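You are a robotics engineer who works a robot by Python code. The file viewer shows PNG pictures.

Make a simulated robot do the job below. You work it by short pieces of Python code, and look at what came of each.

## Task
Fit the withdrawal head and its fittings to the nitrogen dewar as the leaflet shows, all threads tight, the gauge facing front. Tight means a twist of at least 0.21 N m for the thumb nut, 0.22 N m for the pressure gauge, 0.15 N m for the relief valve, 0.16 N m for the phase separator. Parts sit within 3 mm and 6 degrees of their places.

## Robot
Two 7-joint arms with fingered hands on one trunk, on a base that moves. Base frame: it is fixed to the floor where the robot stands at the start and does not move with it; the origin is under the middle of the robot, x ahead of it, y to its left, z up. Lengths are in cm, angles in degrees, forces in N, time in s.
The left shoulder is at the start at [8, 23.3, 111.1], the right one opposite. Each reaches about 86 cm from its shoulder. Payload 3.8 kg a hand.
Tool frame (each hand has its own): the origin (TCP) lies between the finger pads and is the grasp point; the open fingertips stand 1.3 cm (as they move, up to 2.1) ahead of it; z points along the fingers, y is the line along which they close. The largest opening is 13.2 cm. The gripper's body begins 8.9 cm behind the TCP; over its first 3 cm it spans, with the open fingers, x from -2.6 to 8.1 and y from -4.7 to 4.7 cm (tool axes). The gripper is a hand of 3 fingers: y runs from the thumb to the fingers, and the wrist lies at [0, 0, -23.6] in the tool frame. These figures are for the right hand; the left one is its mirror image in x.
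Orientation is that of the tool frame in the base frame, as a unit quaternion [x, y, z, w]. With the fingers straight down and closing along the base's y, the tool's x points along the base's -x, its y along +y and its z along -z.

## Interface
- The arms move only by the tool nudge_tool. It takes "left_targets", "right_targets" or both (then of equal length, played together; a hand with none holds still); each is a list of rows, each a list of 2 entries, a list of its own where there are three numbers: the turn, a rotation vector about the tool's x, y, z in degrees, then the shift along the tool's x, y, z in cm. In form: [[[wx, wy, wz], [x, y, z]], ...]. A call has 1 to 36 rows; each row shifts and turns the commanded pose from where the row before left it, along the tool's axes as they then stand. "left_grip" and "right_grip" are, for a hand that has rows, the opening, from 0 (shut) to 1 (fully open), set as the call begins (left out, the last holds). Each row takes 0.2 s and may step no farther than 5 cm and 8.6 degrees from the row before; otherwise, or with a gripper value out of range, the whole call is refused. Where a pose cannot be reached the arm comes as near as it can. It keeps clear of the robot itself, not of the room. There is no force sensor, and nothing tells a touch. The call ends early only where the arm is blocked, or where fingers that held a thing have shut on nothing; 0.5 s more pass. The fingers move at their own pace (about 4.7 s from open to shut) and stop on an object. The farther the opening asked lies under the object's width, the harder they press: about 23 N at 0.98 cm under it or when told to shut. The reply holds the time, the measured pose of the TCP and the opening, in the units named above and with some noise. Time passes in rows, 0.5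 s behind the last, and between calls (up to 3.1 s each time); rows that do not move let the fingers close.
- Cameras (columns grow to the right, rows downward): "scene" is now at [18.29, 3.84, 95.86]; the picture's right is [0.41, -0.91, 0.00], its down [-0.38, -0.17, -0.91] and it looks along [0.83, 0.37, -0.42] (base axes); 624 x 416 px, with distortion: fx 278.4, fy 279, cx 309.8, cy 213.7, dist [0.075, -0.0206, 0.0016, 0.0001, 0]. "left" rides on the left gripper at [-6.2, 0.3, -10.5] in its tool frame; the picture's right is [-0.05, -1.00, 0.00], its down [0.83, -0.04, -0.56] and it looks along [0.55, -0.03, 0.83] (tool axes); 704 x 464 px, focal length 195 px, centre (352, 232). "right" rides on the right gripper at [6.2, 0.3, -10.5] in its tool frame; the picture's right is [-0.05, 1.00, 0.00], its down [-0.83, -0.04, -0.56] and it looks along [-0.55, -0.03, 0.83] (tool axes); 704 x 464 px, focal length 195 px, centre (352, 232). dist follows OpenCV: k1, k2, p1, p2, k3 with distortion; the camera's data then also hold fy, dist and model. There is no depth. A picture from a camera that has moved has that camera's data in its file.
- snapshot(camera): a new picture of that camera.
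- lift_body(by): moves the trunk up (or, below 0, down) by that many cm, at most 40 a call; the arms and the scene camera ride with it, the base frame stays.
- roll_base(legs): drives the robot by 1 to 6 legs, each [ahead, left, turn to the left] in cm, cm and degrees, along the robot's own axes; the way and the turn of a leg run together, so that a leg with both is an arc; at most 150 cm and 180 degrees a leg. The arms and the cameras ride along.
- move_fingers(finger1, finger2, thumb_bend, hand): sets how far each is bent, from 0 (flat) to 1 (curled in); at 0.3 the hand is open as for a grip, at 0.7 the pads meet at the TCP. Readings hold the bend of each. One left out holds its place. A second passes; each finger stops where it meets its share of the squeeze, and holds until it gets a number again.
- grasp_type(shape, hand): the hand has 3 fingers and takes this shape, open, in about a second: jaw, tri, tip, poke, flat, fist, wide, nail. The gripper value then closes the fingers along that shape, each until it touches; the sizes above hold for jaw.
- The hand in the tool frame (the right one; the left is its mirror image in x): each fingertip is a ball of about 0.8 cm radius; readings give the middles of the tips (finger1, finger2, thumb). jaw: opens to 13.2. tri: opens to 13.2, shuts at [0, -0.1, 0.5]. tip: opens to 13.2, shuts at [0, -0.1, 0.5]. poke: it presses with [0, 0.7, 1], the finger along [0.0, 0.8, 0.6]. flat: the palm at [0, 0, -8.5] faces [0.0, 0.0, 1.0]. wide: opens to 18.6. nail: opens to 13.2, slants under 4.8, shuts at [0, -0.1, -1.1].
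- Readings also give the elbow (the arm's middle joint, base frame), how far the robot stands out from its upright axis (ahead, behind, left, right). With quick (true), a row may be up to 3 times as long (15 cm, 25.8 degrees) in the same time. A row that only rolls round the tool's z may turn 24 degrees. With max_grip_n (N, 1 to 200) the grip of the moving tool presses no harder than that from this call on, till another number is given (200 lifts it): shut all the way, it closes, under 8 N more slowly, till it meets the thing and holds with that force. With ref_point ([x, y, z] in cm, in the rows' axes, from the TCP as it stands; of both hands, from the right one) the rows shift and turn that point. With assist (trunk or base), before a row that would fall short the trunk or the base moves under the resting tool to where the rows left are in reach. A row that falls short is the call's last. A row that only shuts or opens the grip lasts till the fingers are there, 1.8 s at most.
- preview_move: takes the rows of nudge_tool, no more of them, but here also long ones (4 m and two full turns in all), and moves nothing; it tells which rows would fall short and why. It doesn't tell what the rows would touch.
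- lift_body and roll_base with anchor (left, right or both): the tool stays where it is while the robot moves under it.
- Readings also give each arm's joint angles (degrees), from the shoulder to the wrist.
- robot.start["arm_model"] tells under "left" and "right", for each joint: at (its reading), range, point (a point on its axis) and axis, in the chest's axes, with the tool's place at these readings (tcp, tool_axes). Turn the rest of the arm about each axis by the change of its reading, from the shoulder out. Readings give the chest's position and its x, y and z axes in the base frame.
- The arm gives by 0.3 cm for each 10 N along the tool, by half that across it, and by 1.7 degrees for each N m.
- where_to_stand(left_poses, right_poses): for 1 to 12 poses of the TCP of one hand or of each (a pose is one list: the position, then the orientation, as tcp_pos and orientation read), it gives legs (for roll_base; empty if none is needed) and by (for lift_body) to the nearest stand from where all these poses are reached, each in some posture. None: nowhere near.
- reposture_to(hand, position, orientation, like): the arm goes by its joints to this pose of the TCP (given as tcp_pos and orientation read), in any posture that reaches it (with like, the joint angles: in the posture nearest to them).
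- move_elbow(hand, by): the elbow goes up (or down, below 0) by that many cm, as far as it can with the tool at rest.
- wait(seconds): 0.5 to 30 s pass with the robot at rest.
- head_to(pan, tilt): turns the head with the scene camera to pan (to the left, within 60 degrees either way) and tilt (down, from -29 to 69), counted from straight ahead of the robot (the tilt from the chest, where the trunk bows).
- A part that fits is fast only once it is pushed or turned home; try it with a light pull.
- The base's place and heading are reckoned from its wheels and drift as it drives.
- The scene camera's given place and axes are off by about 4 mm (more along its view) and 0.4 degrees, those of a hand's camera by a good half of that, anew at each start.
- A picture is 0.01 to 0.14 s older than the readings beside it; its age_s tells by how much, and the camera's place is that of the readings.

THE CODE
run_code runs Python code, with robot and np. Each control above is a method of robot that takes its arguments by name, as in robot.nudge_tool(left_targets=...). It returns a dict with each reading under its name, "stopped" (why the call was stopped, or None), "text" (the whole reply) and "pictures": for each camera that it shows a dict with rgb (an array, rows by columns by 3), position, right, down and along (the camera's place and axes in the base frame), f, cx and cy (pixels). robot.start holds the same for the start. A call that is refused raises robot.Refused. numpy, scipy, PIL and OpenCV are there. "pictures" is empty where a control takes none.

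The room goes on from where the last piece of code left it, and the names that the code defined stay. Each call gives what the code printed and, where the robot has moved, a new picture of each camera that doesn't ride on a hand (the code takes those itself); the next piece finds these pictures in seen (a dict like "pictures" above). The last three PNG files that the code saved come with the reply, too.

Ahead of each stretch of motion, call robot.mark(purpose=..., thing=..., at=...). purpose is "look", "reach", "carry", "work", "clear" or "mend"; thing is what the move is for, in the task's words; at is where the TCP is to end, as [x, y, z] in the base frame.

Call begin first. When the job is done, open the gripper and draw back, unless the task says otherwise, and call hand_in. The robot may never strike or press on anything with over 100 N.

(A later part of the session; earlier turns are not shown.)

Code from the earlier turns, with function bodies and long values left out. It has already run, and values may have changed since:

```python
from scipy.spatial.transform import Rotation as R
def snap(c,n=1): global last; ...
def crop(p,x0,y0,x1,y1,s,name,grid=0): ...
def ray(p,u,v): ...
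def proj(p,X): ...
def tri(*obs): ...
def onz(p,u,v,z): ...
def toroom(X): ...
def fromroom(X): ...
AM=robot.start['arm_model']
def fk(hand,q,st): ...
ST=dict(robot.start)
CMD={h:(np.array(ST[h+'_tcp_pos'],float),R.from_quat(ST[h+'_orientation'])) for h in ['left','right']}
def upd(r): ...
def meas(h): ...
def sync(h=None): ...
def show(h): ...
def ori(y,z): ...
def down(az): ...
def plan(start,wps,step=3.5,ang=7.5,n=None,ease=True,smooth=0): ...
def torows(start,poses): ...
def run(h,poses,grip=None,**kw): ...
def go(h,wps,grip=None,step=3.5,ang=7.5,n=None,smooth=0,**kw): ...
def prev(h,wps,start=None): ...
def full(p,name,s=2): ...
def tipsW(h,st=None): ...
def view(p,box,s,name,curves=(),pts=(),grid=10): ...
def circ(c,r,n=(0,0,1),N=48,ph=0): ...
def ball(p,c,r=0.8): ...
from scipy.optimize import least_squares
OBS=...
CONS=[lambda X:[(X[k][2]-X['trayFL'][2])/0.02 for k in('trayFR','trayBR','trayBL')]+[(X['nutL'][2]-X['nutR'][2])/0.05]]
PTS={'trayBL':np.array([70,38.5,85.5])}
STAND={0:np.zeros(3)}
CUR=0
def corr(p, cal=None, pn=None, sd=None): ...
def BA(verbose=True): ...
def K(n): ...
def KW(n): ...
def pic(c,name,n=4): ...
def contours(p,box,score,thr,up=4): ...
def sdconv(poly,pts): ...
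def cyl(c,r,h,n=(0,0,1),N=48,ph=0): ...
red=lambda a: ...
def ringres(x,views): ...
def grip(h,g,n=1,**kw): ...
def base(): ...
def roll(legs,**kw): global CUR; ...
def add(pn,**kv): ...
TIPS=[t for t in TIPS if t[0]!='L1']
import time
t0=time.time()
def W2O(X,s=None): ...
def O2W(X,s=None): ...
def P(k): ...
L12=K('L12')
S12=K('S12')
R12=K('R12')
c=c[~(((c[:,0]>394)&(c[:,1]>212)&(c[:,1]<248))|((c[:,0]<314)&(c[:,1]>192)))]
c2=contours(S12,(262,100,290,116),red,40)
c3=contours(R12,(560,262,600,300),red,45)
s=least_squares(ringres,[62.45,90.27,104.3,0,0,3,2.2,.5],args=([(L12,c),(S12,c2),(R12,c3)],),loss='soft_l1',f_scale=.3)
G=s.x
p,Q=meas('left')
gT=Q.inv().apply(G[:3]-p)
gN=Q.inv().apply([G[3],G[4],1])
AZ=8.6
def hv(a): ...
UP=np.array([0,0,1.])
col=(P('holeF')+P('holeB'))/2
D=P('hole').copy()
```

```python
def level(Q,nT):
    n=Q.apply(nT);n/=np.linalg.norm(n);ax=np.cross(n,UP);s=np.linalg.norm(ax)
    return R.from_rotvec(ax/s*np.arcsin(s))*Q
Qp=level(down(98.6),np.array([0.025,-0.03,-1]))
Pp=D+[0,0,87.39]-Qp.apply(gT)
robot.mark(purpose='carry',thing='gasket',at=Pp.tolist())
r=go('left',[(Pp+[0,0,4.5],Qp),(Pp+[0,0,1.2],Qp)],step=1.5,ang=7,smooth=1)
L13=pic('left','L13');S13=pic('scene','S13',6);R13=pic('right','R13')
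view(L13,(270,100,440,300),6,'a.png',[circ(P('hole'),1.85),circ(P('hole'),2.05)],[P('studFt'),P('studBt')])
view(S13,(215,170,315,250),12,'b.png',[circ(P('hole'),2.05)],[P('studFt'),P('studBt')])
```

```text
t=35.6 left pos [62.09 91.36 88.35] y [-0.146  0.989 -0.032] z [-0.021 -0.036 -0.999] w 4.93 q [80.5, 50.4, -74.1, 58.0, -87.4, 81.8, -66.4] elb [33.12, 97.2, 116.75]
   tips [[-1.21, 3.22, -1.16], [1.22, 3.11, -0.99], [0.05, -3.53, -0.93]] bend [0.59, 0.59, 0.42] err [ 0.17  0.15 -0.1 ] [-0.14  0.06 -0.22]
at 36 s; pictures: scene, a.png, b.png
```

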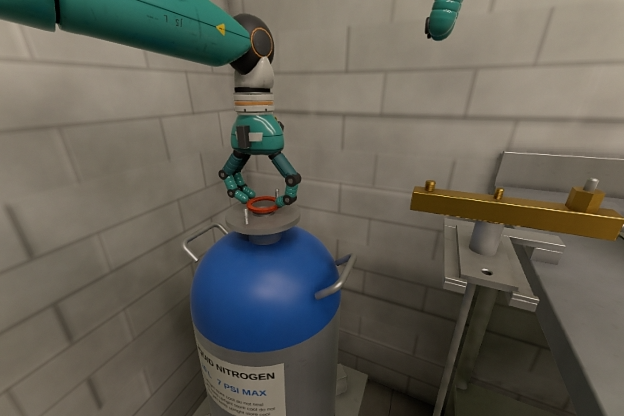

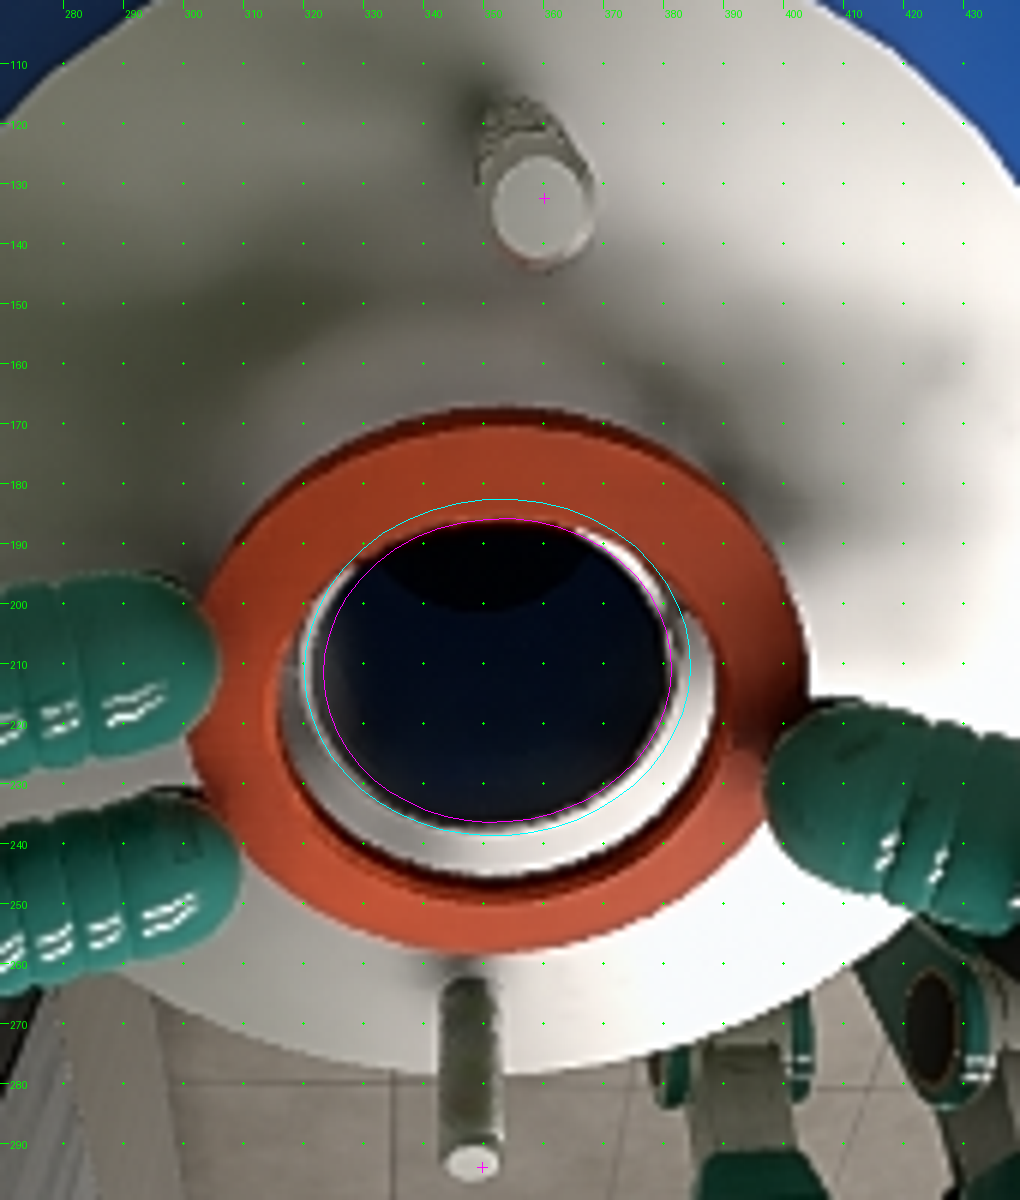

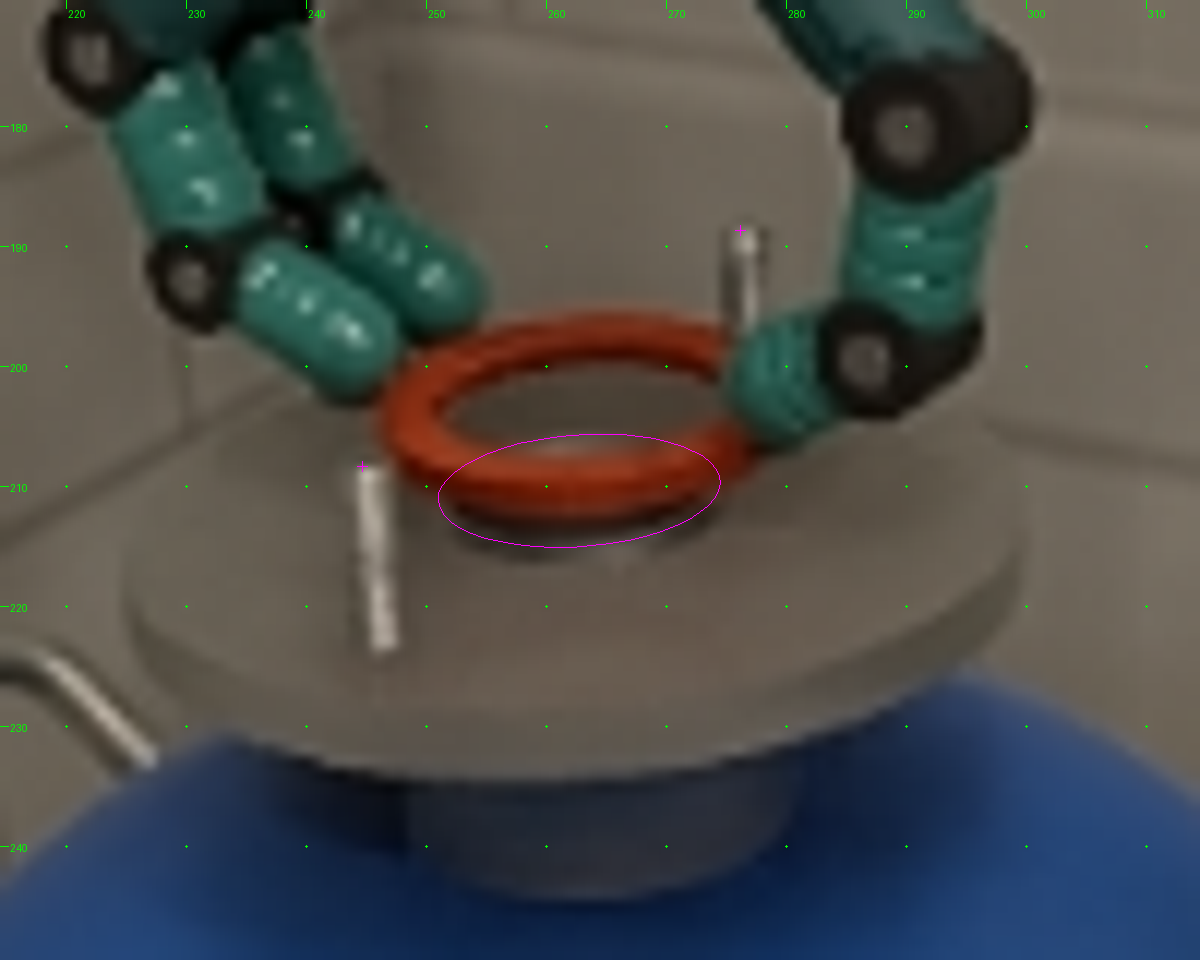

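```python
add('L13',studBt=(359.4,134.0),studFt=(348.1,293.3),hole=(351.6,212.9,1),studFb=(347.6,266,1))
add('S13',studFt=(245.1,208.6),studBt=(276.4,188.7),studFb=(246.1,223.3))
BA(['hole','studFt','studBt','studFb'])
L13=K('L13');S13=K('S13')
c=contours(L13,(290,160,415,268),red,35);c=c[~(((c[:,0]>394)&(c[:,1]>202)&(c[:,1]<248))|((c[:,0]<314)&(c[:,1]>192)))]
c2=contours(S13,(243,192,274,216),red,35)
s=least_squares(ringres,[62,91.3,88.5,0,0,3,2.2,.5],args=([(L13,c),(S13,c2)],),loss='soft_l1',f_scale=.3);print(s.x,np.std(s.fun));G=s.x
D=(P('studFt')+P('studBt'))/2;D[2]=0
d=D+[0,0,P('studFb')[2]+0.27]-G[:3];print(d)
r=go('left',[(CMD['left'][0]+d*[1,1,.4],None),(CMD['left'][0]+d,None)],step=0.4)
L14=pic('left','L14');S14=pic('scene','S14',6)
view(L14,(270,140,440,300),6,'a.png')
view(S14,(215,170,315,250),12,'b.png')
```

```text
res L6 gaugeC [ 1.  -0.1]
  res L7 gaugeC [-1.  -0.3]
  res R12 studFt [ 1.2 -0.1]
cost 45.9
scene [ 0.29 -0.26  0.39  0.11  0.47  0.13] +- [0.11 0.1  0.08 0.12 0.12 0.08]
left [ 0.07  0.06  0.47 -0.26 -0.13 -0.1 ] +- [0.05 0.05 0.05 0.08 0.11 0.1 ]
right [ 0.1   0.02  0.    0.39  0.13 -0.05] +- [0.05 0.06 0.05 0.12 0.07 0.08]
stand 1 [-0.25 -0.41 -0.3 ] +- [0.12 0.16 0.1 ]
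studFt [56.85 89.8  89.74] +- [0.15 0.12 0.07]
studBt [66.76 91.22 89.75] +- [0.15 0.13 0.08]
hole [61.82 90.49 87.37] +- [0.16 0.13 0.1 ]
studFb [56.85 89.8  87.11] +- [0.15 0.13 0.09]
[62.12  91.192 88.601 -0.019 -0.012  3.006  2.152  0.294] 0.4516010854432312
[-0.261  0.003 -1.222]
t=37.1 left pos [61.86 91.21 87.25] y [-0.146  0.989 -0.032] z [-0.019 -0.036 -0.999] w 4.82 q [79.4, 50.1, -74.3, 58.2, -87.8, 80.6, -66.2] elb [33.0, 96.99, 115.93]
   tips [[-1.21, 3.22, -1.16], [1.22, 3.11, -0.99], [0.05, -3.53, -0.93]] bend [0.59, 0.59, 0.42] err [0.21 0.   0.02] [-0.13 -0.05 -0.22]
at 37 s; pictures: scene, a.png, b.png
```

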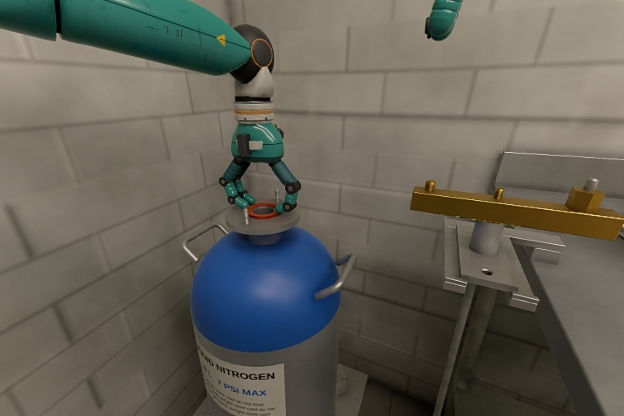

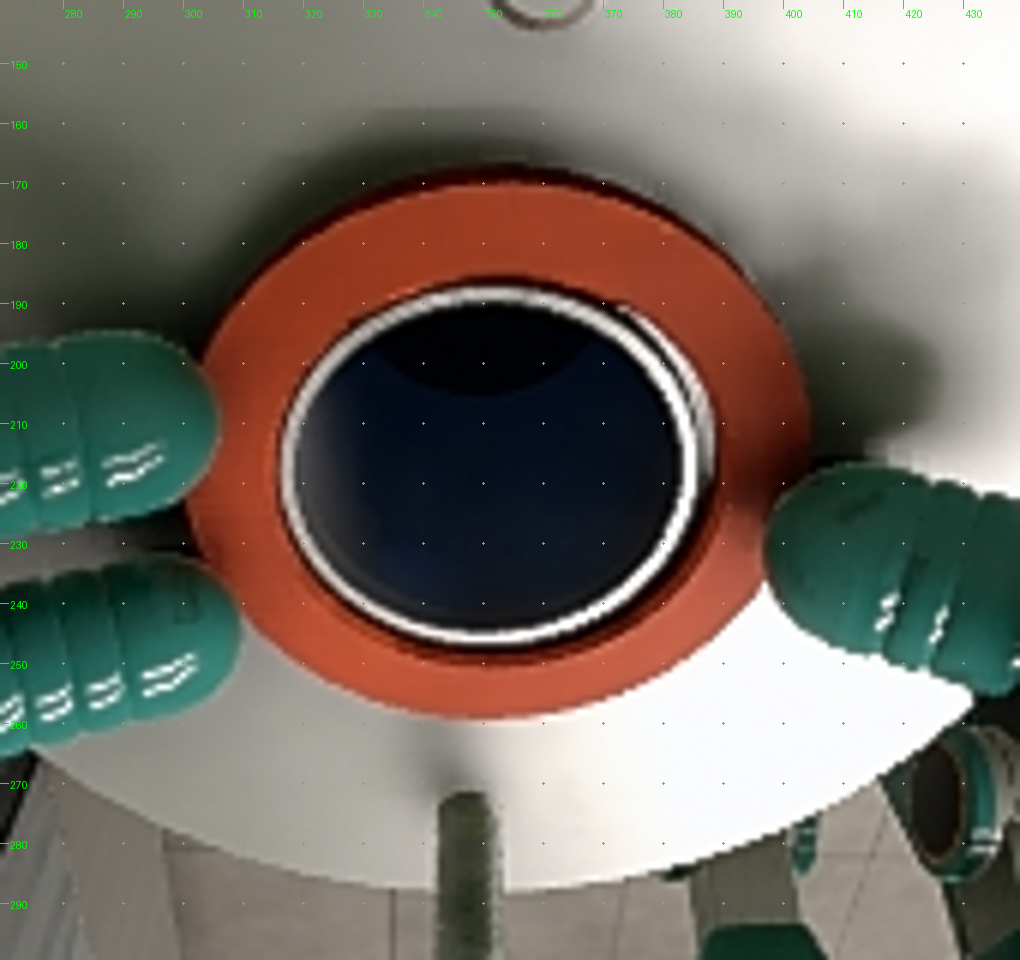

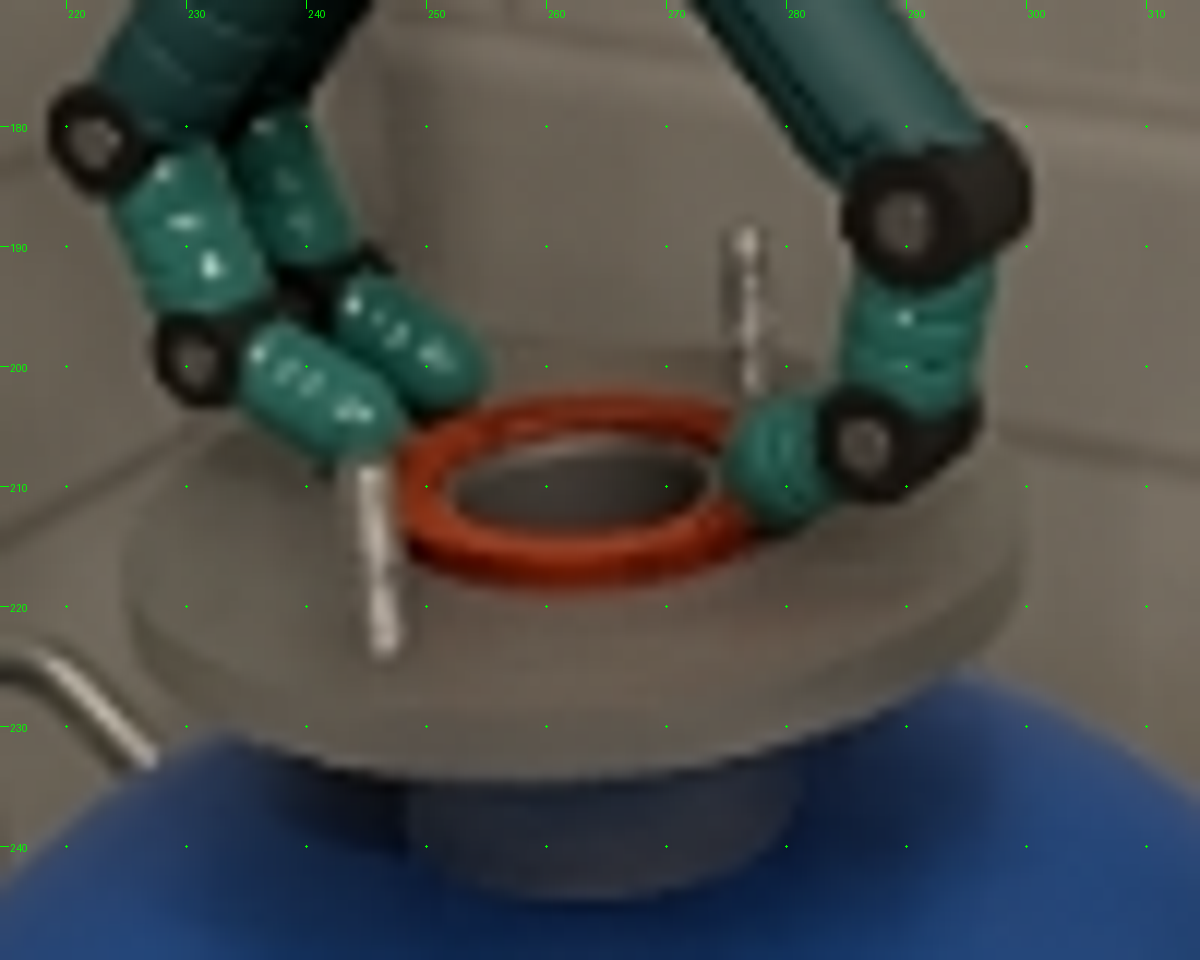

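```python
p0,Q0=CMD['left']
robot.mark(purpose='clear',thing='gasket',at=(p0+[0,0,6]).tolist())
poses=[[p0+[0,0,z],Q0] for z in(-0.05,0.0,0.15,0.4,1,2.2,4,5.5,6)]
r=run('left',poses,grip=6.6/13.2,max_grip_n=200);show('left')
L15=pic('left','L15');S15=pic('scene','S15',6)
view(L15,(290,100,420,260),7,'a.png',[cyl(D+[0,0,87.36],3,.5),cyl(D+[0,0,87.36],2.2,.5)])
view(S15,(215,170,315,250),12,'b.png',[cyl(D+[0,0,87.36],3,.5)])
```

```text
t=41.2 left pos [61.88 91.29 93.23] y [-0.146  0.989 -0.03 ] z [-0.018 -0.033 -0.999] w 6.65 q [83.9, 53.3, -72.9, 61.4, -86.1, 86.1, -64.7] elb [33.18, 97.93, 118.83]
   tips [[-1.24, 4.13, 0.11], [1.18, 4.17, 0.17], [-0.02, -4.23, -0.04]] bend [0.51, 0.5, 0.44] err [0.23 0.08 0.  ] [-0.   -0.16 -0.22]
at 41 s; pictures: scene, a.png, b.png
```

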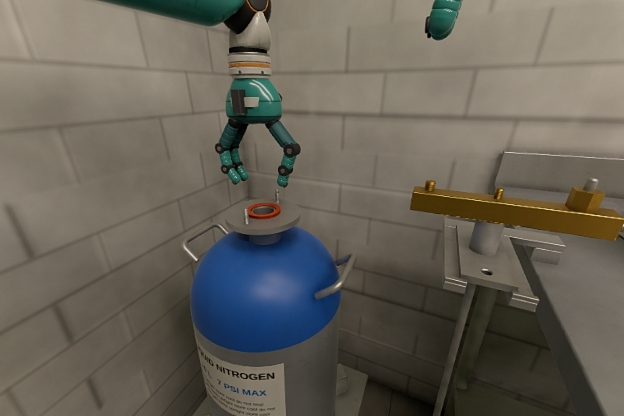

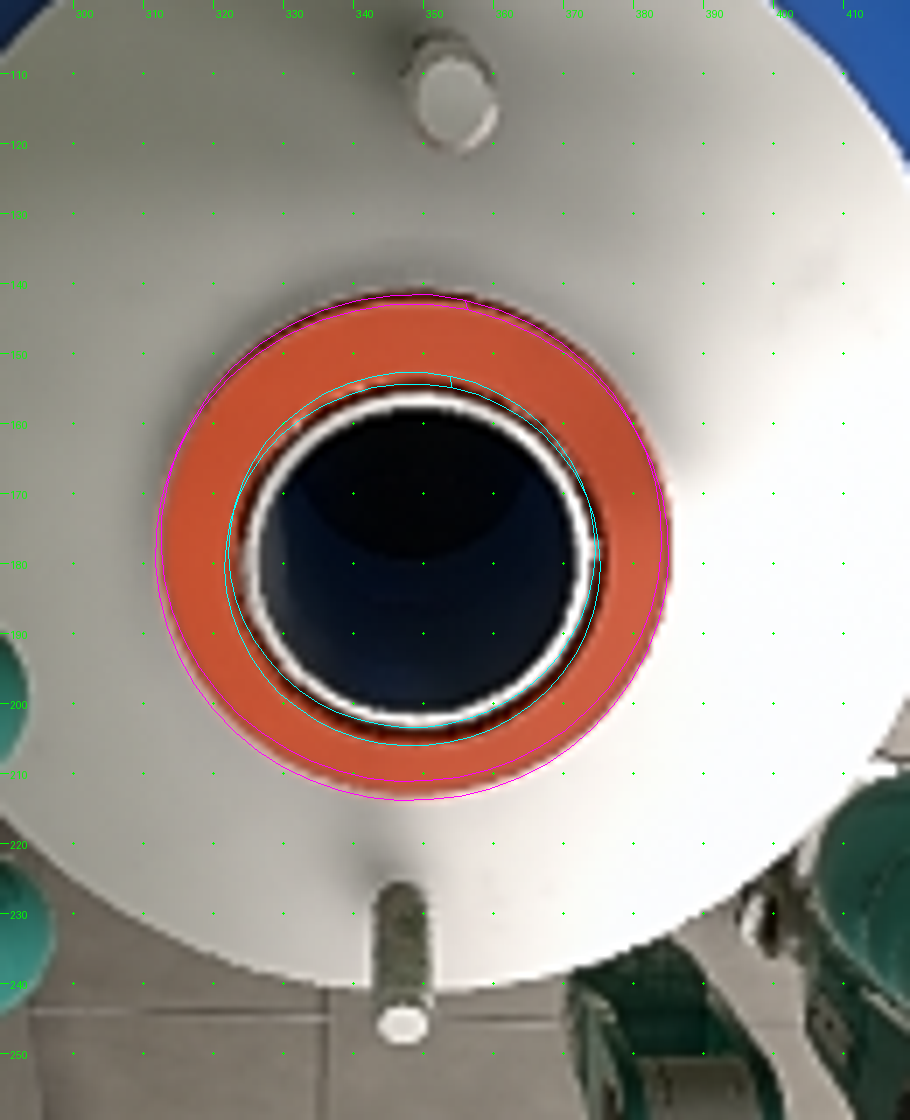

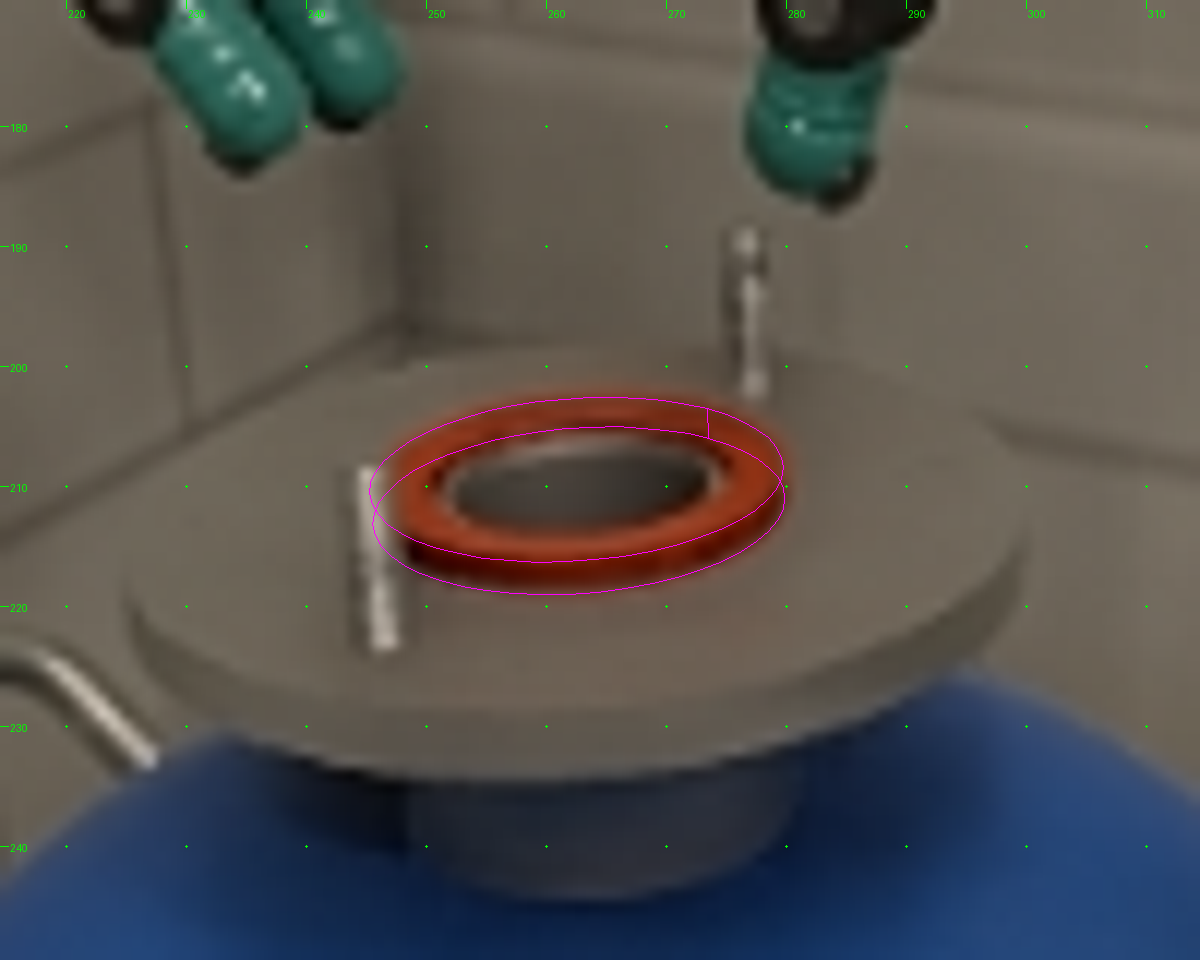

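```python
add('L15',studBt=(354.2,114.0),studFt=(347.1,245.8),hole=(349.3,180.9,.7))
BA(['hole','studFt','studBt','studFb','holeF','holeB','barLFb','barRFb'])
D=(P('studFt')+P('studBt'))/2;D[2]=0
d=P('studBt')-P('studFt');AZD=np.degrees(np.arctan2(d[1],d[0]));d=P('holeB')-P('holeF');d2=P('portG')-P('stem');print('az dewar',AZD,'head',np.degrees(np.arctan2(d[1],d[0])),np.degrees(np.arctan2(d2[1],d2[0]))-90)
col=(P('holeF')+P('holeB'))/2;print(col,P('portR'));col[2]=91.08
def prev2(wl,wr):
    r=robot.preview_move(left_targets=torows(CMD['left'],[(np.array(w[0],float),w[1]) for w in wl]),right_targets=torows(CMD['right'],[(np.array(w[0],float),w[1]) for w in wr]));print(r['text']);return r
AZ=8.1;U=hv(AZ);V=hv(AZ+90)
Qh=ori(V,U);Qr=CMD['right'][1];Pr=fromroom([50,18,106])
Qm=ori(V,U-UP*0.8)
wl=[(fromroom([63,72,96]),Qm),(col-10*U+[0,0,1.5],Qh),(col-.5*U,Qh),(col+[0,0,25],Qh),(col+[0,0,51],Qh),(D+[0,0,142],Qh),(D+[0,0,116],Qh),(D+[0,0,90.4],Qh)]
r=prev2(wl,[(Pr,Qr)]*len(wl))
view(K('S12'),(440,195,540,295),12,'a.png',[cyl(np.r_[col[:2],91.08],1.3,4.2)])
```

```text
res L6 gaugeC [ 1.  -0.1]
  res L7 gaugeC [-1.  -0.3]
  res R12 studFt [ 1.2 -0.1]
cost 46.9
scene [ 0.29 -0.26  0.39  0.11  0.47  0.13] +- [0.11 0.1  0.08 0.12 0.12 0.08]
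left [ 0.06  0.07  0.48 -0.26 -0.14 -0.1 ] +- [0.05 0.05 0.05 0.08 0.11 0.1 ]
right [ 0.1   0.02 -0.    0.4   0.13 -0.05] +- [0.05 0.06 0.05 0.12 0.07 0.08]
stand 1 [-0.25 -0.42 -0.3 ] +- [0.12 0.16 0.1 ]
studFt [56.85 89.77 89.75] +- [0.15 0.12 0.07]
studBt [66.75 91.19 89.76] +- [0.15 0.13 0.08]
hole [61.82 90.47 87.37] +- [0.15 0.13 0.1 ]
barLFb [62.08 66.02 93.22] +- [0.11 0.11 0.08]
barRFb [64.78 47.47 93.12] +- [0.17 0.1  0.12]
holeF [59.49 56.79 88.96] +- [0.09 0.09 0.08]
studFb [56.84 89.78 87.11] +- [0.15 0.12 0.09]
holeB [69.33 58.29 88.96] +- [0.14 0.21 0.08]
az dewar 8.4302949014288 head 8.984424079089868 8.093698381834542
[64.631 58.248 88.961] [64.591 58.226 96.796]
left hand would fall short: row 7, 8 (row 7: joint 5 at its end (1 is at the shoulder); short by 8.1 cm and 0.0 degrees; another posture of the arm reaches the last pose; with assist the robot looks for a place from which the rows are in reach)
left fingertips at the last pose, as now bent (base frame): [[61.5, 95.3, 91.7], [61.5, 95.3, 89.3], [62.6, 87.1, 90.5]]
right fingertips at the last pose, as now bent (base frame): [[44.8, 31.8, 105.5], [47.1, 32.2, 105.5], [48.1, 17.3, 105.6]]
at 41 s; pictures: scene, a.png
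```

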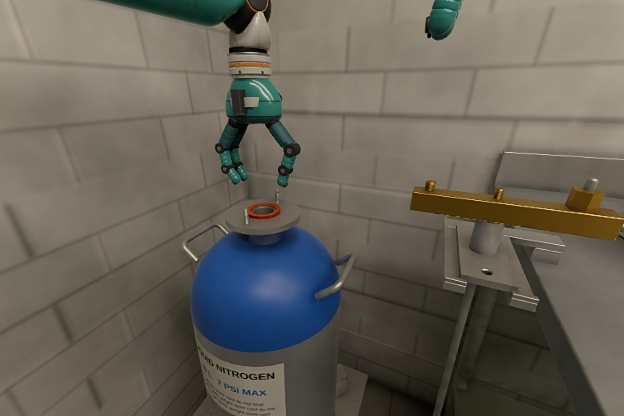

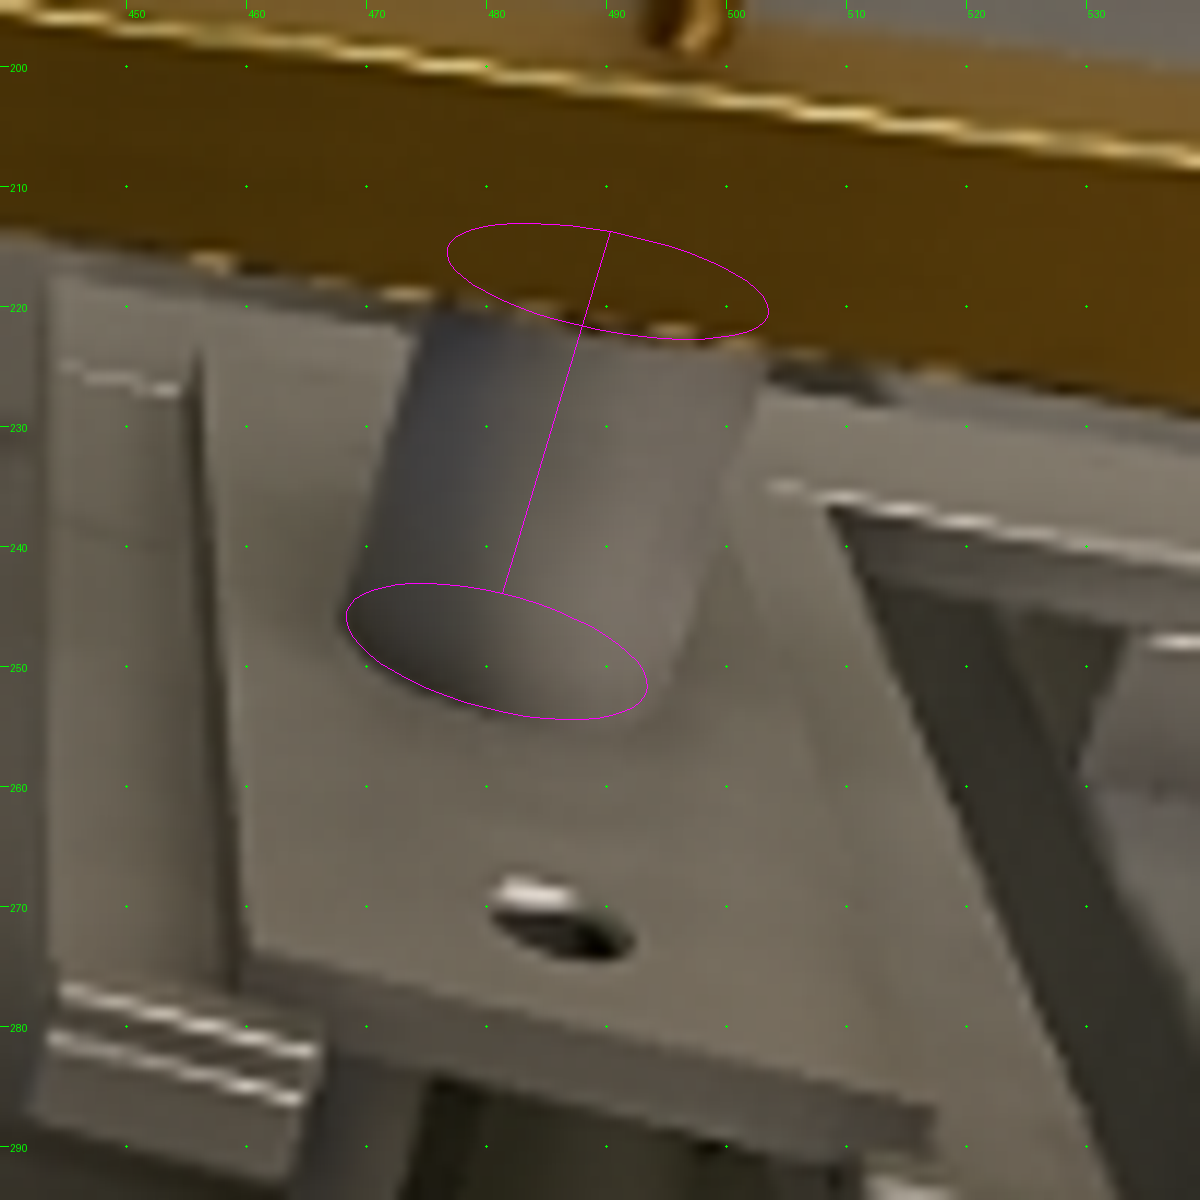

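```python
def _pre(hand):
    m=AM[hand];A=np.array(m['axis']);A/=np.linalg.norm(A,axis=1)[:,None]
    Ks=[np.array([[0,-a[2],a[1]],[a[2],0,-a[0]],[-a[1],a[0],0]]) for a in A]
    return A,np.array(m['point']),Ks,[k@k for k in Ks],np.array(m['at']),np.array(m['tcp']),np.array(m['tool_axes']).T,np.array(m['range'])
PRE={h:_pre(h) for h in AM}
def fkj(hand,q,ch):
    A,Pn,Ks,K2,at,tcp,TA,rg=PRE[hand];Rm=ch[1].copy();t=ch[0].copy();ax=[];pt=[]
    for i in range(7):
        ax.append(Rm@A[i]);pt.append(Rm@Pn[i]+t);th=np.radians(q[i]-at[i])
        Ri=np.eye(3)+np.sin(th)*Ks[i]+(1-np.cos(th))*K2[i];t=Rm@(Pn[i]-Ri@Pn[i])+t;Rm=Rm@Ri
    p=Rm@tcp+t;ax=np.array(ax);pt=np.array(pt)
    return p,Rm@TA,pt,np.r_[np.cross(ax,p-pt).T,ax.T*20]
def chest(b=None,dz=0):
    c=np.array(ST['chest position'],float);C=np.array(ST['chest axes'],float).T
    if b is not None:
        b0=base();Z=R.from_euler('z',b[2]-b0[2],degrees=True).as_matrix();c=Z@(c-[b0[0],b0[1],0])+[b[0],b[1],dz];C=Z@C
    return c,C
def ik(hand,p,Q,q0,ch,it=60):
    q=np.array(q0,float);M=Q.as_matrix()
    for k in range(it):
        pp,Rt,pt,J=fkj(hand,q,ch);e=np.r_[p-pp,20*R.from_matrix(M@Rt.T).as_rotvec()]
        if np.linalg.norm(e)<0.02:return q,True
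        dq=np.degrees(J.T@np.linalg.solve(J@J.T+0.5*np.eye(6),e));q+=dq*min(1,20/np.abs(dq).max())
    return q,False
def family(hand,p,Q,ch,N=150,seed=0):
    rg=PRE[hand][7];rs=np.random.RandomState(seed);out=[]
    for i in range(N):
        q,ok=ik(hand,p,Q,rs.uniform(rg[:,0],rg[:,1]),ch,40);q=(q+180)%360-180
        if ok and (q>rg[:,0]).all() and (q<rg[:,1]).all(): out.append(np.r_[q,fkj(hand,q,ch)[2][3],np.minimum(q-rg[:,0],rg[:,1]-q).min()])
    return np.array(out)
def showfam(hand,p,Q,ch,k=5):
    F=family(hand,p,Q,ch)
    if not len(F):print('   none');return
    for sg in(1,-1):
        f=F[F[:,5]*sg>0]
        if len(f):
            f=f[np.argsort(f[:,9])]
            for x in f[np.linspace(0,len(f)-1,min(k,len(f))).astype(int)]:print('   ',sg,x[:7].round(),'elb',toroom(x[7:10]).round(),'m',x[10].round())
ch=chest()
for nm,p in[('grasp',col),('mid',col+[0,0,25]),('top',col+[0,0,51]),('topD',D+[0,0,142]),('midD',D+[0,0,116]),('seat',D+[0,0,90.4])]:
    print(nm);showfam('left',p,Qh,ch)
```

```text
grasp
    1 [ 25.  -5. -39.  86. 108.  49. -15.] elb [28. 70. 88.] m 18.0
    1 [ 28.  -1. -43.  86. 111.  53. -13.] elb [30. 72. 88.] m 22.0
    1 [ 33.   3. -50.  86. 117.  60. -10.] elb [32. 74. 90.] m 26.0
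    1 [ 47.  12. -67.  86. 130.  75.   1.] elb [39. 77. 94.] m 34.0
    1 [  75.   16. -100.   87.  159.   94.   27.] elb [ 48.  75. 106.] m 5.0
    -1 [ 21. -11. -32.  85. -79. -40. 162.] elb [25. 67. 88.] m 10.0
    -1 [  58.   16.  -80.   87.  -39.  -84. -170.] elb [43. 77. 98.] m 2.0
    -1 [  70.   16.  -95.   87.  -26.  -92. -157.] elb [ 47.  76. 104.] m 15.0
    -1 [  79.   14. -106.   87.  -16.  -96. -148.] elb [ 49.  74. 108.] m 19.0
    -1 [ 110.   -9. -146.   85.   31.  -90. -105.] elb [ 46.  58. 119.] m 1.0
mid
    1 [ 44. -14. -27. 108. 134.  69. -59.] elb [36. 64. 94.] m 9.0
    1 [ 47. -10. -30. 109. 136.  72. -55.] elb [37. 66. 94.] m 13.0
    1 [ 66.  15. -51. 110. 154.  92. -27.] elb [ 47.  76. 103.] m 10.0
    1 [ 73.  20. -57. 110. 160.  95. -19.] elb [ 48.  77. 107.] m 4.0
    1 [ 132.   22. -119.  110. -151.   89.   48.] elb [ 45.  70. 137.] m 13.0
    -1 [ 40. -22. -22. 108. -49. -62. 114.] elb [32. 61. 94.] m 1.0
    -1 [ 54.   2. -38. 109. -37. -82. 136.] elb [42. 71. 97.] m 25.0
    -1 [ 67.  15. -51. 110. -26. -92. 153.] elb [ 47.  76. 104.] m 19.0
    -1 [ 102.   30.  -88.  110.    6. -100. -164.] elb [ 51.  78. 124.] m 8.0
    -1 [ 146.   11. -133.  109.   39.  -78. -115.] elb [ 40.  62. 141.] m 14.0
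top
    1 [ 90. -23.   6.  96. 139.  84. -81.] elb [ 43.  55. 113.] m 0.0
    1 [ 90. -21.   4.  96. 141.  85. -79.] elb [ 44.  56. 113.] m 2.0
    1 [ 91.  -9.  -8.  96. 152.  92. -69.] elb [ 47.  61. 115.] m 12.0
    1 [ 110.   29.  -50.   97. -164.   97.  -22.] elb [ 49.  76. 130.] m 0.0
    1 [ 134.   40.  -83.   98. -141.   84.    3.] elb [ 43.  78. 142.] m 23.0
    -1 [ 90. -22.   5.  96. -40. -84.  99.] elb [ 43.  55. 113.] m 1.0
    -1 [ 94.   6. -21.  96. -14. -98. 127.] elb [ 50.  67. 119.] m 17.0
    -1 [ 102.   20.  -37.   96.    3. -100.  144.] elb [ 50.  73. 124.] m 15.0
    -1 [115.  33. -58.  97.  23. -95. 165.] elb [ 48.  77. 133.] m 7.0
    -1 [ 148.   39. -102.   97.   48.  -73. -166.] elb [ 38.  76. 147.] m 6.0
topD
    1 [  73.   37.   10.  112. -160.   90.  -75.] elb [ 47.  89. 113.] m 4.0
    1 [ 104.  -11.   62.  113.  160.   90. -137.] elb [ 47.  61. 121.] m 4.0
    1 [  92.   85.  -45.  113. -138.   60.  -27.] elb [ 33. 103. 129.] m 26.0
    1 [ 134.   91.  -99.  114. -140.   48.  -11.] elb [ 29. 102. 136.] m 24.0
    1 [168.   5. 143. 113. 141.  50. 158.] elb [ 29.  61. 148.] m 2.0
    -1 [ 77.  23.  20. 112.  10. -94.  90.] elb [ 49.  81. 112.] m 21.0
    -1 [ 96.  -6.  51. 113. -15. -93.  52.] elb [ 49.  64. 118.] m 17.0
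    -1 [ 86.  82. -37. 113.  41. -63. 149.] elb [ 35. 103. 127.] m 23.0
    -1 [122.  91. -84. 114.  41. -51. 165.] elb [ 30. 102. 134.] m 7.0
    -1 [166.   2. 140. 113. -39. -53. -18.] elb [ 30.  60. 147.] m 4.0
midD
    -1 [ 34.   7.  18. 126.  11. -64.  85.] elb [34. 79. 91.] m 18.0
    -1 [ 42. -10.  32. 127.  12. -68.  63.] elb [36. 69. 93.] m 13.0
    -1 [ 32.  57. -14. 126.   2. -57. 148.] elb [ 31. 101. 104.] m 18.0
    -1 [  80.   87.  -80.  128.  -10.  -59. -161.] elb [ 32. 104. 124.] m 11.0
    -1 [ -43.  145.   31.  121.  -11.  -62. -125.] elb [ 33.  95. 137.] m 2.0
seat
    1 [  10.    1.   12.  102. -146.   17. -122.] elb [21. 77. 86.] m 18.0
    1 [ 10.  23.  -8. 101. 145.  18. -32.] elb [21. 88. 88.] m 19.0
    1 [ 22.  51. -40. 102. 127.  42.  15.] elb [27. 99. 97.] m 37.0
    1 [ 42.  62. -72. 103. 131.  59.  32.] elb [ 33. 101. 106.] m 33.0
    1 [  91.   48. -144.  102.  154.   89.   70.] elb [ 47.  90. 119.] m 3.0
    -1 [ 11.  -1.  14. 102.  36. -18.  53.] elb [21. 76. 86.] m 22.0
    -1 [  9.  14.   0. 101.  -8. -14. 112.] elb [21. 84. 87.] m 37.0
    -1 [  20.   49.  -37.  102.  -53.  -40. -168.] elb [26. 98. 96.] m 4.0
    -1 [ 91. -19. 144. 102.  34. -83. -37.] elb [ 44.  59. 109.] m 3.0
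    -1 [  86.   54. -134.  102.  -32.  -85. -117.] elb [ 45.  94. 117.] m 13.0
at 41 s; pictures: none, as the robot has not moved
```

```python
Qh=ori(-V,U)
pre=col-11*U+[0,0,3]
showfam('left',pre,Qh,ch,8)
q0=np.array(ST['left_joint angles'])
q1,ok=ik('left',pre,Qh,[18,15,-45,110,-60,-60,0],ch);print(q1,ok)
for f in np.linspace(0,1,11):
    p,M,pt,_=fkj('left',q0+(q1-q0)*f,ch)
    print(round(f,1),'tcp',toroom(p).round(),'f',toroom(p+M@[0,8.3,1]).round(),'th',toroom(p+M@[0,-8.3,1]).round(),'cam',toroom(p+M@[-8.5,0,-11]).round(),'wr',toroom(pt[5]).round(),'el',toroom(pt[3]).round())
print(toroom(col),toroom(D))
view(K('S15'),(180,170,370,400),5,'a.png',[circ(D+[0,0,z],r) for z,r in[(83,3),(80,9.5),(76,13),(68,15)]])
```

```text
1 [ 12.  -2. -51. 107. 106.  57. 155.] elb [21. 72. 86.] m 17.0
    1 [ 15.   0. -53. 107. 108.  62. 156.] elb [22. 73. 86.] m 16.0
    1 [  0. -13. -43. 106.  98.  41. 150.] elb [15. 67. 87.] m 10.0
    1 [ 29.   9. -64. 107. 117.  79. 164.] elb [30. 77. 88.] m 8.0
    1 [ 37.  12. -70. 107. 122.  86. 168.] elb [34. 78. 90.] m 4.0
    1 [ 39.  13. -72. 107. 124.  89. 169.] elb [35. 78. 91.] m 3.0
    1 [  70.   16.  -99.  108.  151.  113. -164.] elb [ 47.  76. 103.] m 2.0
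    1 [ 125.  -20. -141.  106. -132.   99.  -91.] elb [ 40.  52. 124.] m 3.0
    -1 [  8.  -6. -48. 106. -77. -52. -27.] elb [18. 70. 86.] m 17.0
    -1 [ 21.   4. -57. 107. -68. -68. -21.] elb [25. 75. 87.] m 27.0
    -1 [ 28.   9. -64. 107. -63. -78. -17.] elb [30. 77. 88.] m 32.0
    -1 [ 35.  12. -69. 107. -59. -85. -13.] elb [33. 78. 90.] m 30.0
    -1 [ 41.  14. -74. 107. -54. -91.  -9.] elb [36. 78. 92.] m 24.0
    -1 [ 50.  16. -82. 108. -47. -99.  -2.] elb [40. 78. 95.] m 16.0
    -1 [  67.   16.  -96.  108.  -32. -111.   13.] elb [ 46.  76. 102.] m 4.0
    -1 [ 123.  -17. -140.  106.   45. -102.   86.] elb [ 42.  53. 123.] m 6.0
[ 21.77    4.667 -58.235 106.897 -67.639 -69.89  -20.592] True
0.0 tcp [74. 82. 93.] f [74. 90. 92.] th [74. 73. 92.] cam [ 82.  82. 104.] wr [ 74.  82. 117.] el [ 46.  92. 119.]
0.1 tcp [74. 72. 87.] f [75. 80. 84.] th [74. 64. 88.] cam [82. 75. 98.] wr [ 73.  78. 110.] el [ 46.  91. 115.]
0.2 tcp [73. 62. 83.] f [74. 69. 79.] th [73. 54. 86.] cam [80. 68. 94.] wr [ 70.  73. 104.] el [ 46.  90. 111.]
0.3 tcp [71. 53. 82.] f [71. 58. 76.] th [72. 46. 87.] cam [77. 61. 91.] wr [67. 69. 99.] el [ 45.  88. 107.]
0.4 tcp [68. 45. 83.] f [68. 48. 76.] th [70. 40. 90.] cam [74. 56. 89.] wr [62. 65. 95.] el [ 44.  87. 103.]
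0.5 tcp [66. 39. 86.] f [65. 40. 78.] th [68. 37. 94.] cam [70. 53. 88.] wr [58. 61. 92.] el [42. 85. 99.]
0.6 tcp [65. 37. 90.] f [62. 35. 82.] th [68. 37. 98.] cam [66. 50. 87.] wr [53. 57. 91.] el [39. 84. 96.]
0.7 tcp [64. 37. 93.] f [61. 32. 87.] th [ 68.  40. 100.] cam [62. 49. 87.] wr [48. 54. 90.] el [36. 82. 93.]
0.8 tcp [64. 39. 96.] f [61. 33. 91.] th [ 67.  45. 100.] cam [58. 48. 86.] wr [44. 52. 91.] el [33. 80. 90.]
0.9 tcp [63. 44. 96.] f [62. 36. 94.] th [66. 51. 98.] cam [54. 48. 86.] wr [40. 50. 92.] el [30. 78. 88.]
1.0 tcp [61. 49. 94.] f [62. 40. 94.] th [62. 57. 94.] cam [50. 49. 86.] wr [37. 49. 94.] el [26. 75. 87.]
[72.02 48.81 91.08] [73.8  81.81  0.  ]
at 41 s; pictures: a.png
```

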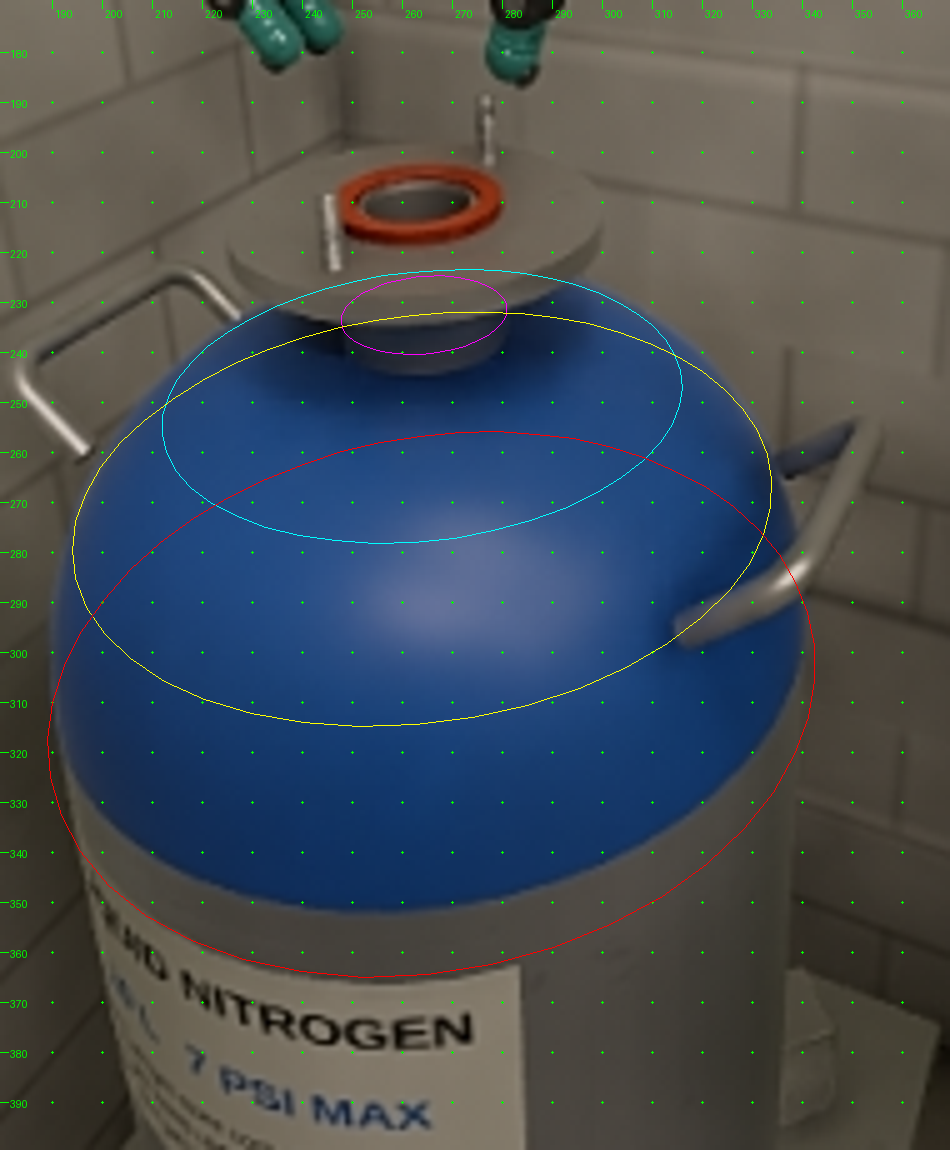

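```python
def sdbox(X,c,h,az):
    q=np.abs(R.from_euler('z',-az,degrees=True).apply(X-c))-h;return np.linalg.norm(np.maximum(q,0),axis=1)+np.minimum(q.max(1),0)
def sdcap(X,a,b,r):
    a=np.array(a,float);b=np.array(b,float);t=np.clip((X-a)@(b-a)/max((b-a)@(b-a),1e-9),0,1);return np.linalg.norm(X-a-t[:,None]*(b-a),axis=1)-r
def sdcyl(X,c,r,z0,z1):
    q=np.stack([np.linalg.norm(X[:,:2]-c[:2],axis=1)-r,np.abs(X[:,2]-(z0+z1)/2)-(z1-z0)/2],1);return np.linalg.norm(np.maximum(q,0),axis=1)+np.minimum(q.max(1),0)
def sdhead(X,o,az):
    u=hv(az);v=hv(az+90);f=lambda a,b,c:o+a*u+b*v+c*UP
    return {'plate':sdbox(X,f(0,0,-.3),[6.5,2.5,.3],az),'col':sdcyl(X,o,1.35,o[2],o[2]+4.2),'bar':sdbox(X,f(0,-.6,5.4),[1.2,9.3,1.2],az),'valve':sdcyl(X,f(0,-7,0),1.3,o[2]+6,o[2]+9.8),
      'ports':np.minimum(sdcyl(X,f(0,7,0),.6,o[2]+6,o[2]+7.8),sdcyl(X,o,.4,o[2]+6,o[2]+7.8)),
      'pipe':np.minimum(sdcap(X,f(0,-11.7,5.4),f(-16.2,-11.7,5.4),.65),sdcap(X,f(-16.2,-11.7,2),f(-16.2,-11.7,5.4),1))}
HEAD=[np.r_[col[:2],88.96],8.3]
def sdworld(X):
    d=sdhead(X,*HEAD)
    d['dewar']=np.minimum(np.linalg.norm((X-D-[0,0,71])*[1,1,1.27],axis=1)-14.7,sdcyl(X,D,14.7,30,71));d['flange']=sdcyl(X,D,6.6,86.1,87.1)
    d['studs']=np.minimum(sdcyl(X,D+5*U,.4,87,89.75),sdcyl(X,D-5*U,.4,87,89.75))
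    d['handles']=np.minimum(*[sdbox(X,D+s*16*V+[0,0,78],[5.5,3,3],AZ) for s in(1,-1)])
    d['table']=sdbox(X,W2O(fromroom([80,0,82.5])),[32.2,41,2.5],7.9);d['fork']=sdbox(X,W2O(fromroom([73,48.2,88])),[9,4.2,.8],7.9)
    d['leaflet']=sdbox(X,W2O(fromroom([84,5.5,100])),[7,22,15],7.9);d['wall']=113-X@hv(97.9)
    return d
def handpts(h,w=13.2):
    s=-1 if h=='left' else 1;y=w/2+.8;k=4.75+w*.2;S=[]
    for x,sg in[(1.2,1),(-1.2,1),(0,-1)]:
        S+=[[x,sg*y,.5,.8],[x,sg*(y+1.3-w*.06),-1.6,.95],[x,sg*k,-5,1.2],[x,sg*(k+3.5)/2,-7.3,1.2]]
    S+=[[0,0,-13,4.8],[0,0,-18,4.3],[0,0,-23.6,4.7],[s*6.4,0,-10.8,1.8],[s*7.5,0,-12.8,1.8]]
    return np.array(S)
def clear(h,p,M,pt=None,w=13.2,skip=()):
    S=handpts(h,w);X=p+S[:,:3]@M.T;r=S[:,3]
    if pt is not None:
        X=np.r_[X,np.linspace(pt[3],pt[5],6)];r=np.r_[r,np.linspace(7,4,6)]
    d={k:(v-r).min() for k,v in sdworld(X).items() if k not in skip};k=min(d,key=d.get);return round(d[k],1),k
for B in[(62,80,108),(60,72,106),(60,72,112),(56,66,106),(60,78,102),(56,76,104)]:
    q1,ok=ik('left',fromroom(B),Qh,[15,25,-30,120,-40,-50,-10],ch);c=[]
    for f in np.linspace(0,1,11):
        p,M,pt,_=fkj('left',q0+(q1-q0)*f,ch);c.append((*clear('left',p,M,pt,6.6),round(p[2])))
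    print(B,q1.round(),c)
```

```text
(62, 80, 108) [  8.  55. -15. 145. -18. -59. -25.] [(np.float64(4.6), 'flange', 93), (np.float64(0.6), 'flange', 90), (np.float64(3.4), 'bar', 91), (np.float64(-0.0), 'ports', 94), (np.float64(-0.4), 'bar', 99), (np.float64(2.1), 'ports', 104), (np.float64(6.6), 'ports', 108), (np.float64(6.0), 'wall', 110), (np.float64(5.2), 'wall', 111), (np.float64(4.6), 'wall', 110), (np.float64(4.0), 'wall', 108)]
(60, 72, 106) [ 14.  40. -31. 147. -32. -69. -33.] [(np.float64(4.6), 'flange', 93), (np.float64(-0.3), 'flange', 89), (np.float64(0.9), 'bar', 89), (np.float64(0.0), 'bar', 91), (np.float64(1.6), 'bar', 96), (np.float64(3.1), 'bar', 101), (np.float64(6.5), 'ports', 106), (np.float64(9.8), 'ports', 109), (np.float64(10.9), 'wall', 110), (np.float64(10.8), 'wall', 109), (np.float64(10.9), 'wall', 106)]
(60, 72, 112) [ 24.  40. -26. 152. -21. -80. -40.] [(np.float64(4.6), 'flange', 93), (np.float64(1.4), 'flange', 91), (np.float64(-1.3), 'bar', 93), (np.float64(-1.6), 'bar', 97), (np.float64(2.2), 'ports', 104), (np.float64(7.7), 'bar', 110), (np.float64(11.9), 'wall', 115), (np.float64(11.6), 'wall', 118), (np.float64(11.5), 'wall', 118), (np.float64(11.4), 'wall', 116), (np.float64(11.3), 'wall', 112)]
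(56, 66, 106) [ 15.  27. -44. 149. -46. -76. -42.] [(np.float64(4.6), 'flange', 93), (np.float64(-0.4), 'flange', 88), (np.float64(0.2), 'bar', 87), (np.float64(1.3), 'bar', 88), (np.float64(-1.1), 'fork', 93), (np.float64(3.5), 'pipe', 98), (np.float64(6.0), 'pipe', 104), (np.float64(10.2), 'pipe', 108), (np.float64(14.4), 'pipe', 110), (np.float64(15.3), 'ports', 109), (np.float64(16.7), 'bar', 106)]
(60, 78, 102) [  1.  49. -23. 142. -35. -54. -21.] [(np.float64(4.6), 'flange', 93), (np.float64(-0.8), 'flange', 89), (np.float64(0.9), 'flange', 87), (np.float64(-0.2), 'bar', 89), (np.float64(0.5), 'bar', 92), (np.float64(2.7), 'fork', 96), (np.float64(3.6), 'bar', 99), (np.float64(5.0), 'bar', 102), (np.float64(7.0), 'wall', 103), (np.float64(6.7), 'wall', 103), (np.float64(6.5), 'wall', 102)]
(56, 76, 104) [ -1.  47. -26. 151. -37. -60. -25.] [(np.float64(4.6), 'flange', 93), (np.float64(-1.2), 'flange', 89), (np.float64(1.8), 'flange', 87), (np.float64(1.4), 'bar', 88), (np.float64(0.7), 'fork', 92), (np.float64(2.3), 'fork', 96), (np.float64(6.4), 'fork', 101), (np.float64(7.8), 'wall', 104), (np.float64(7.4), 'wall', 105), (np.float64(7.2), 'wall', 105), (np.float64(7.1), 'wall', 104)]
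at 41 s; pictures: none, as the robot has not moved
```

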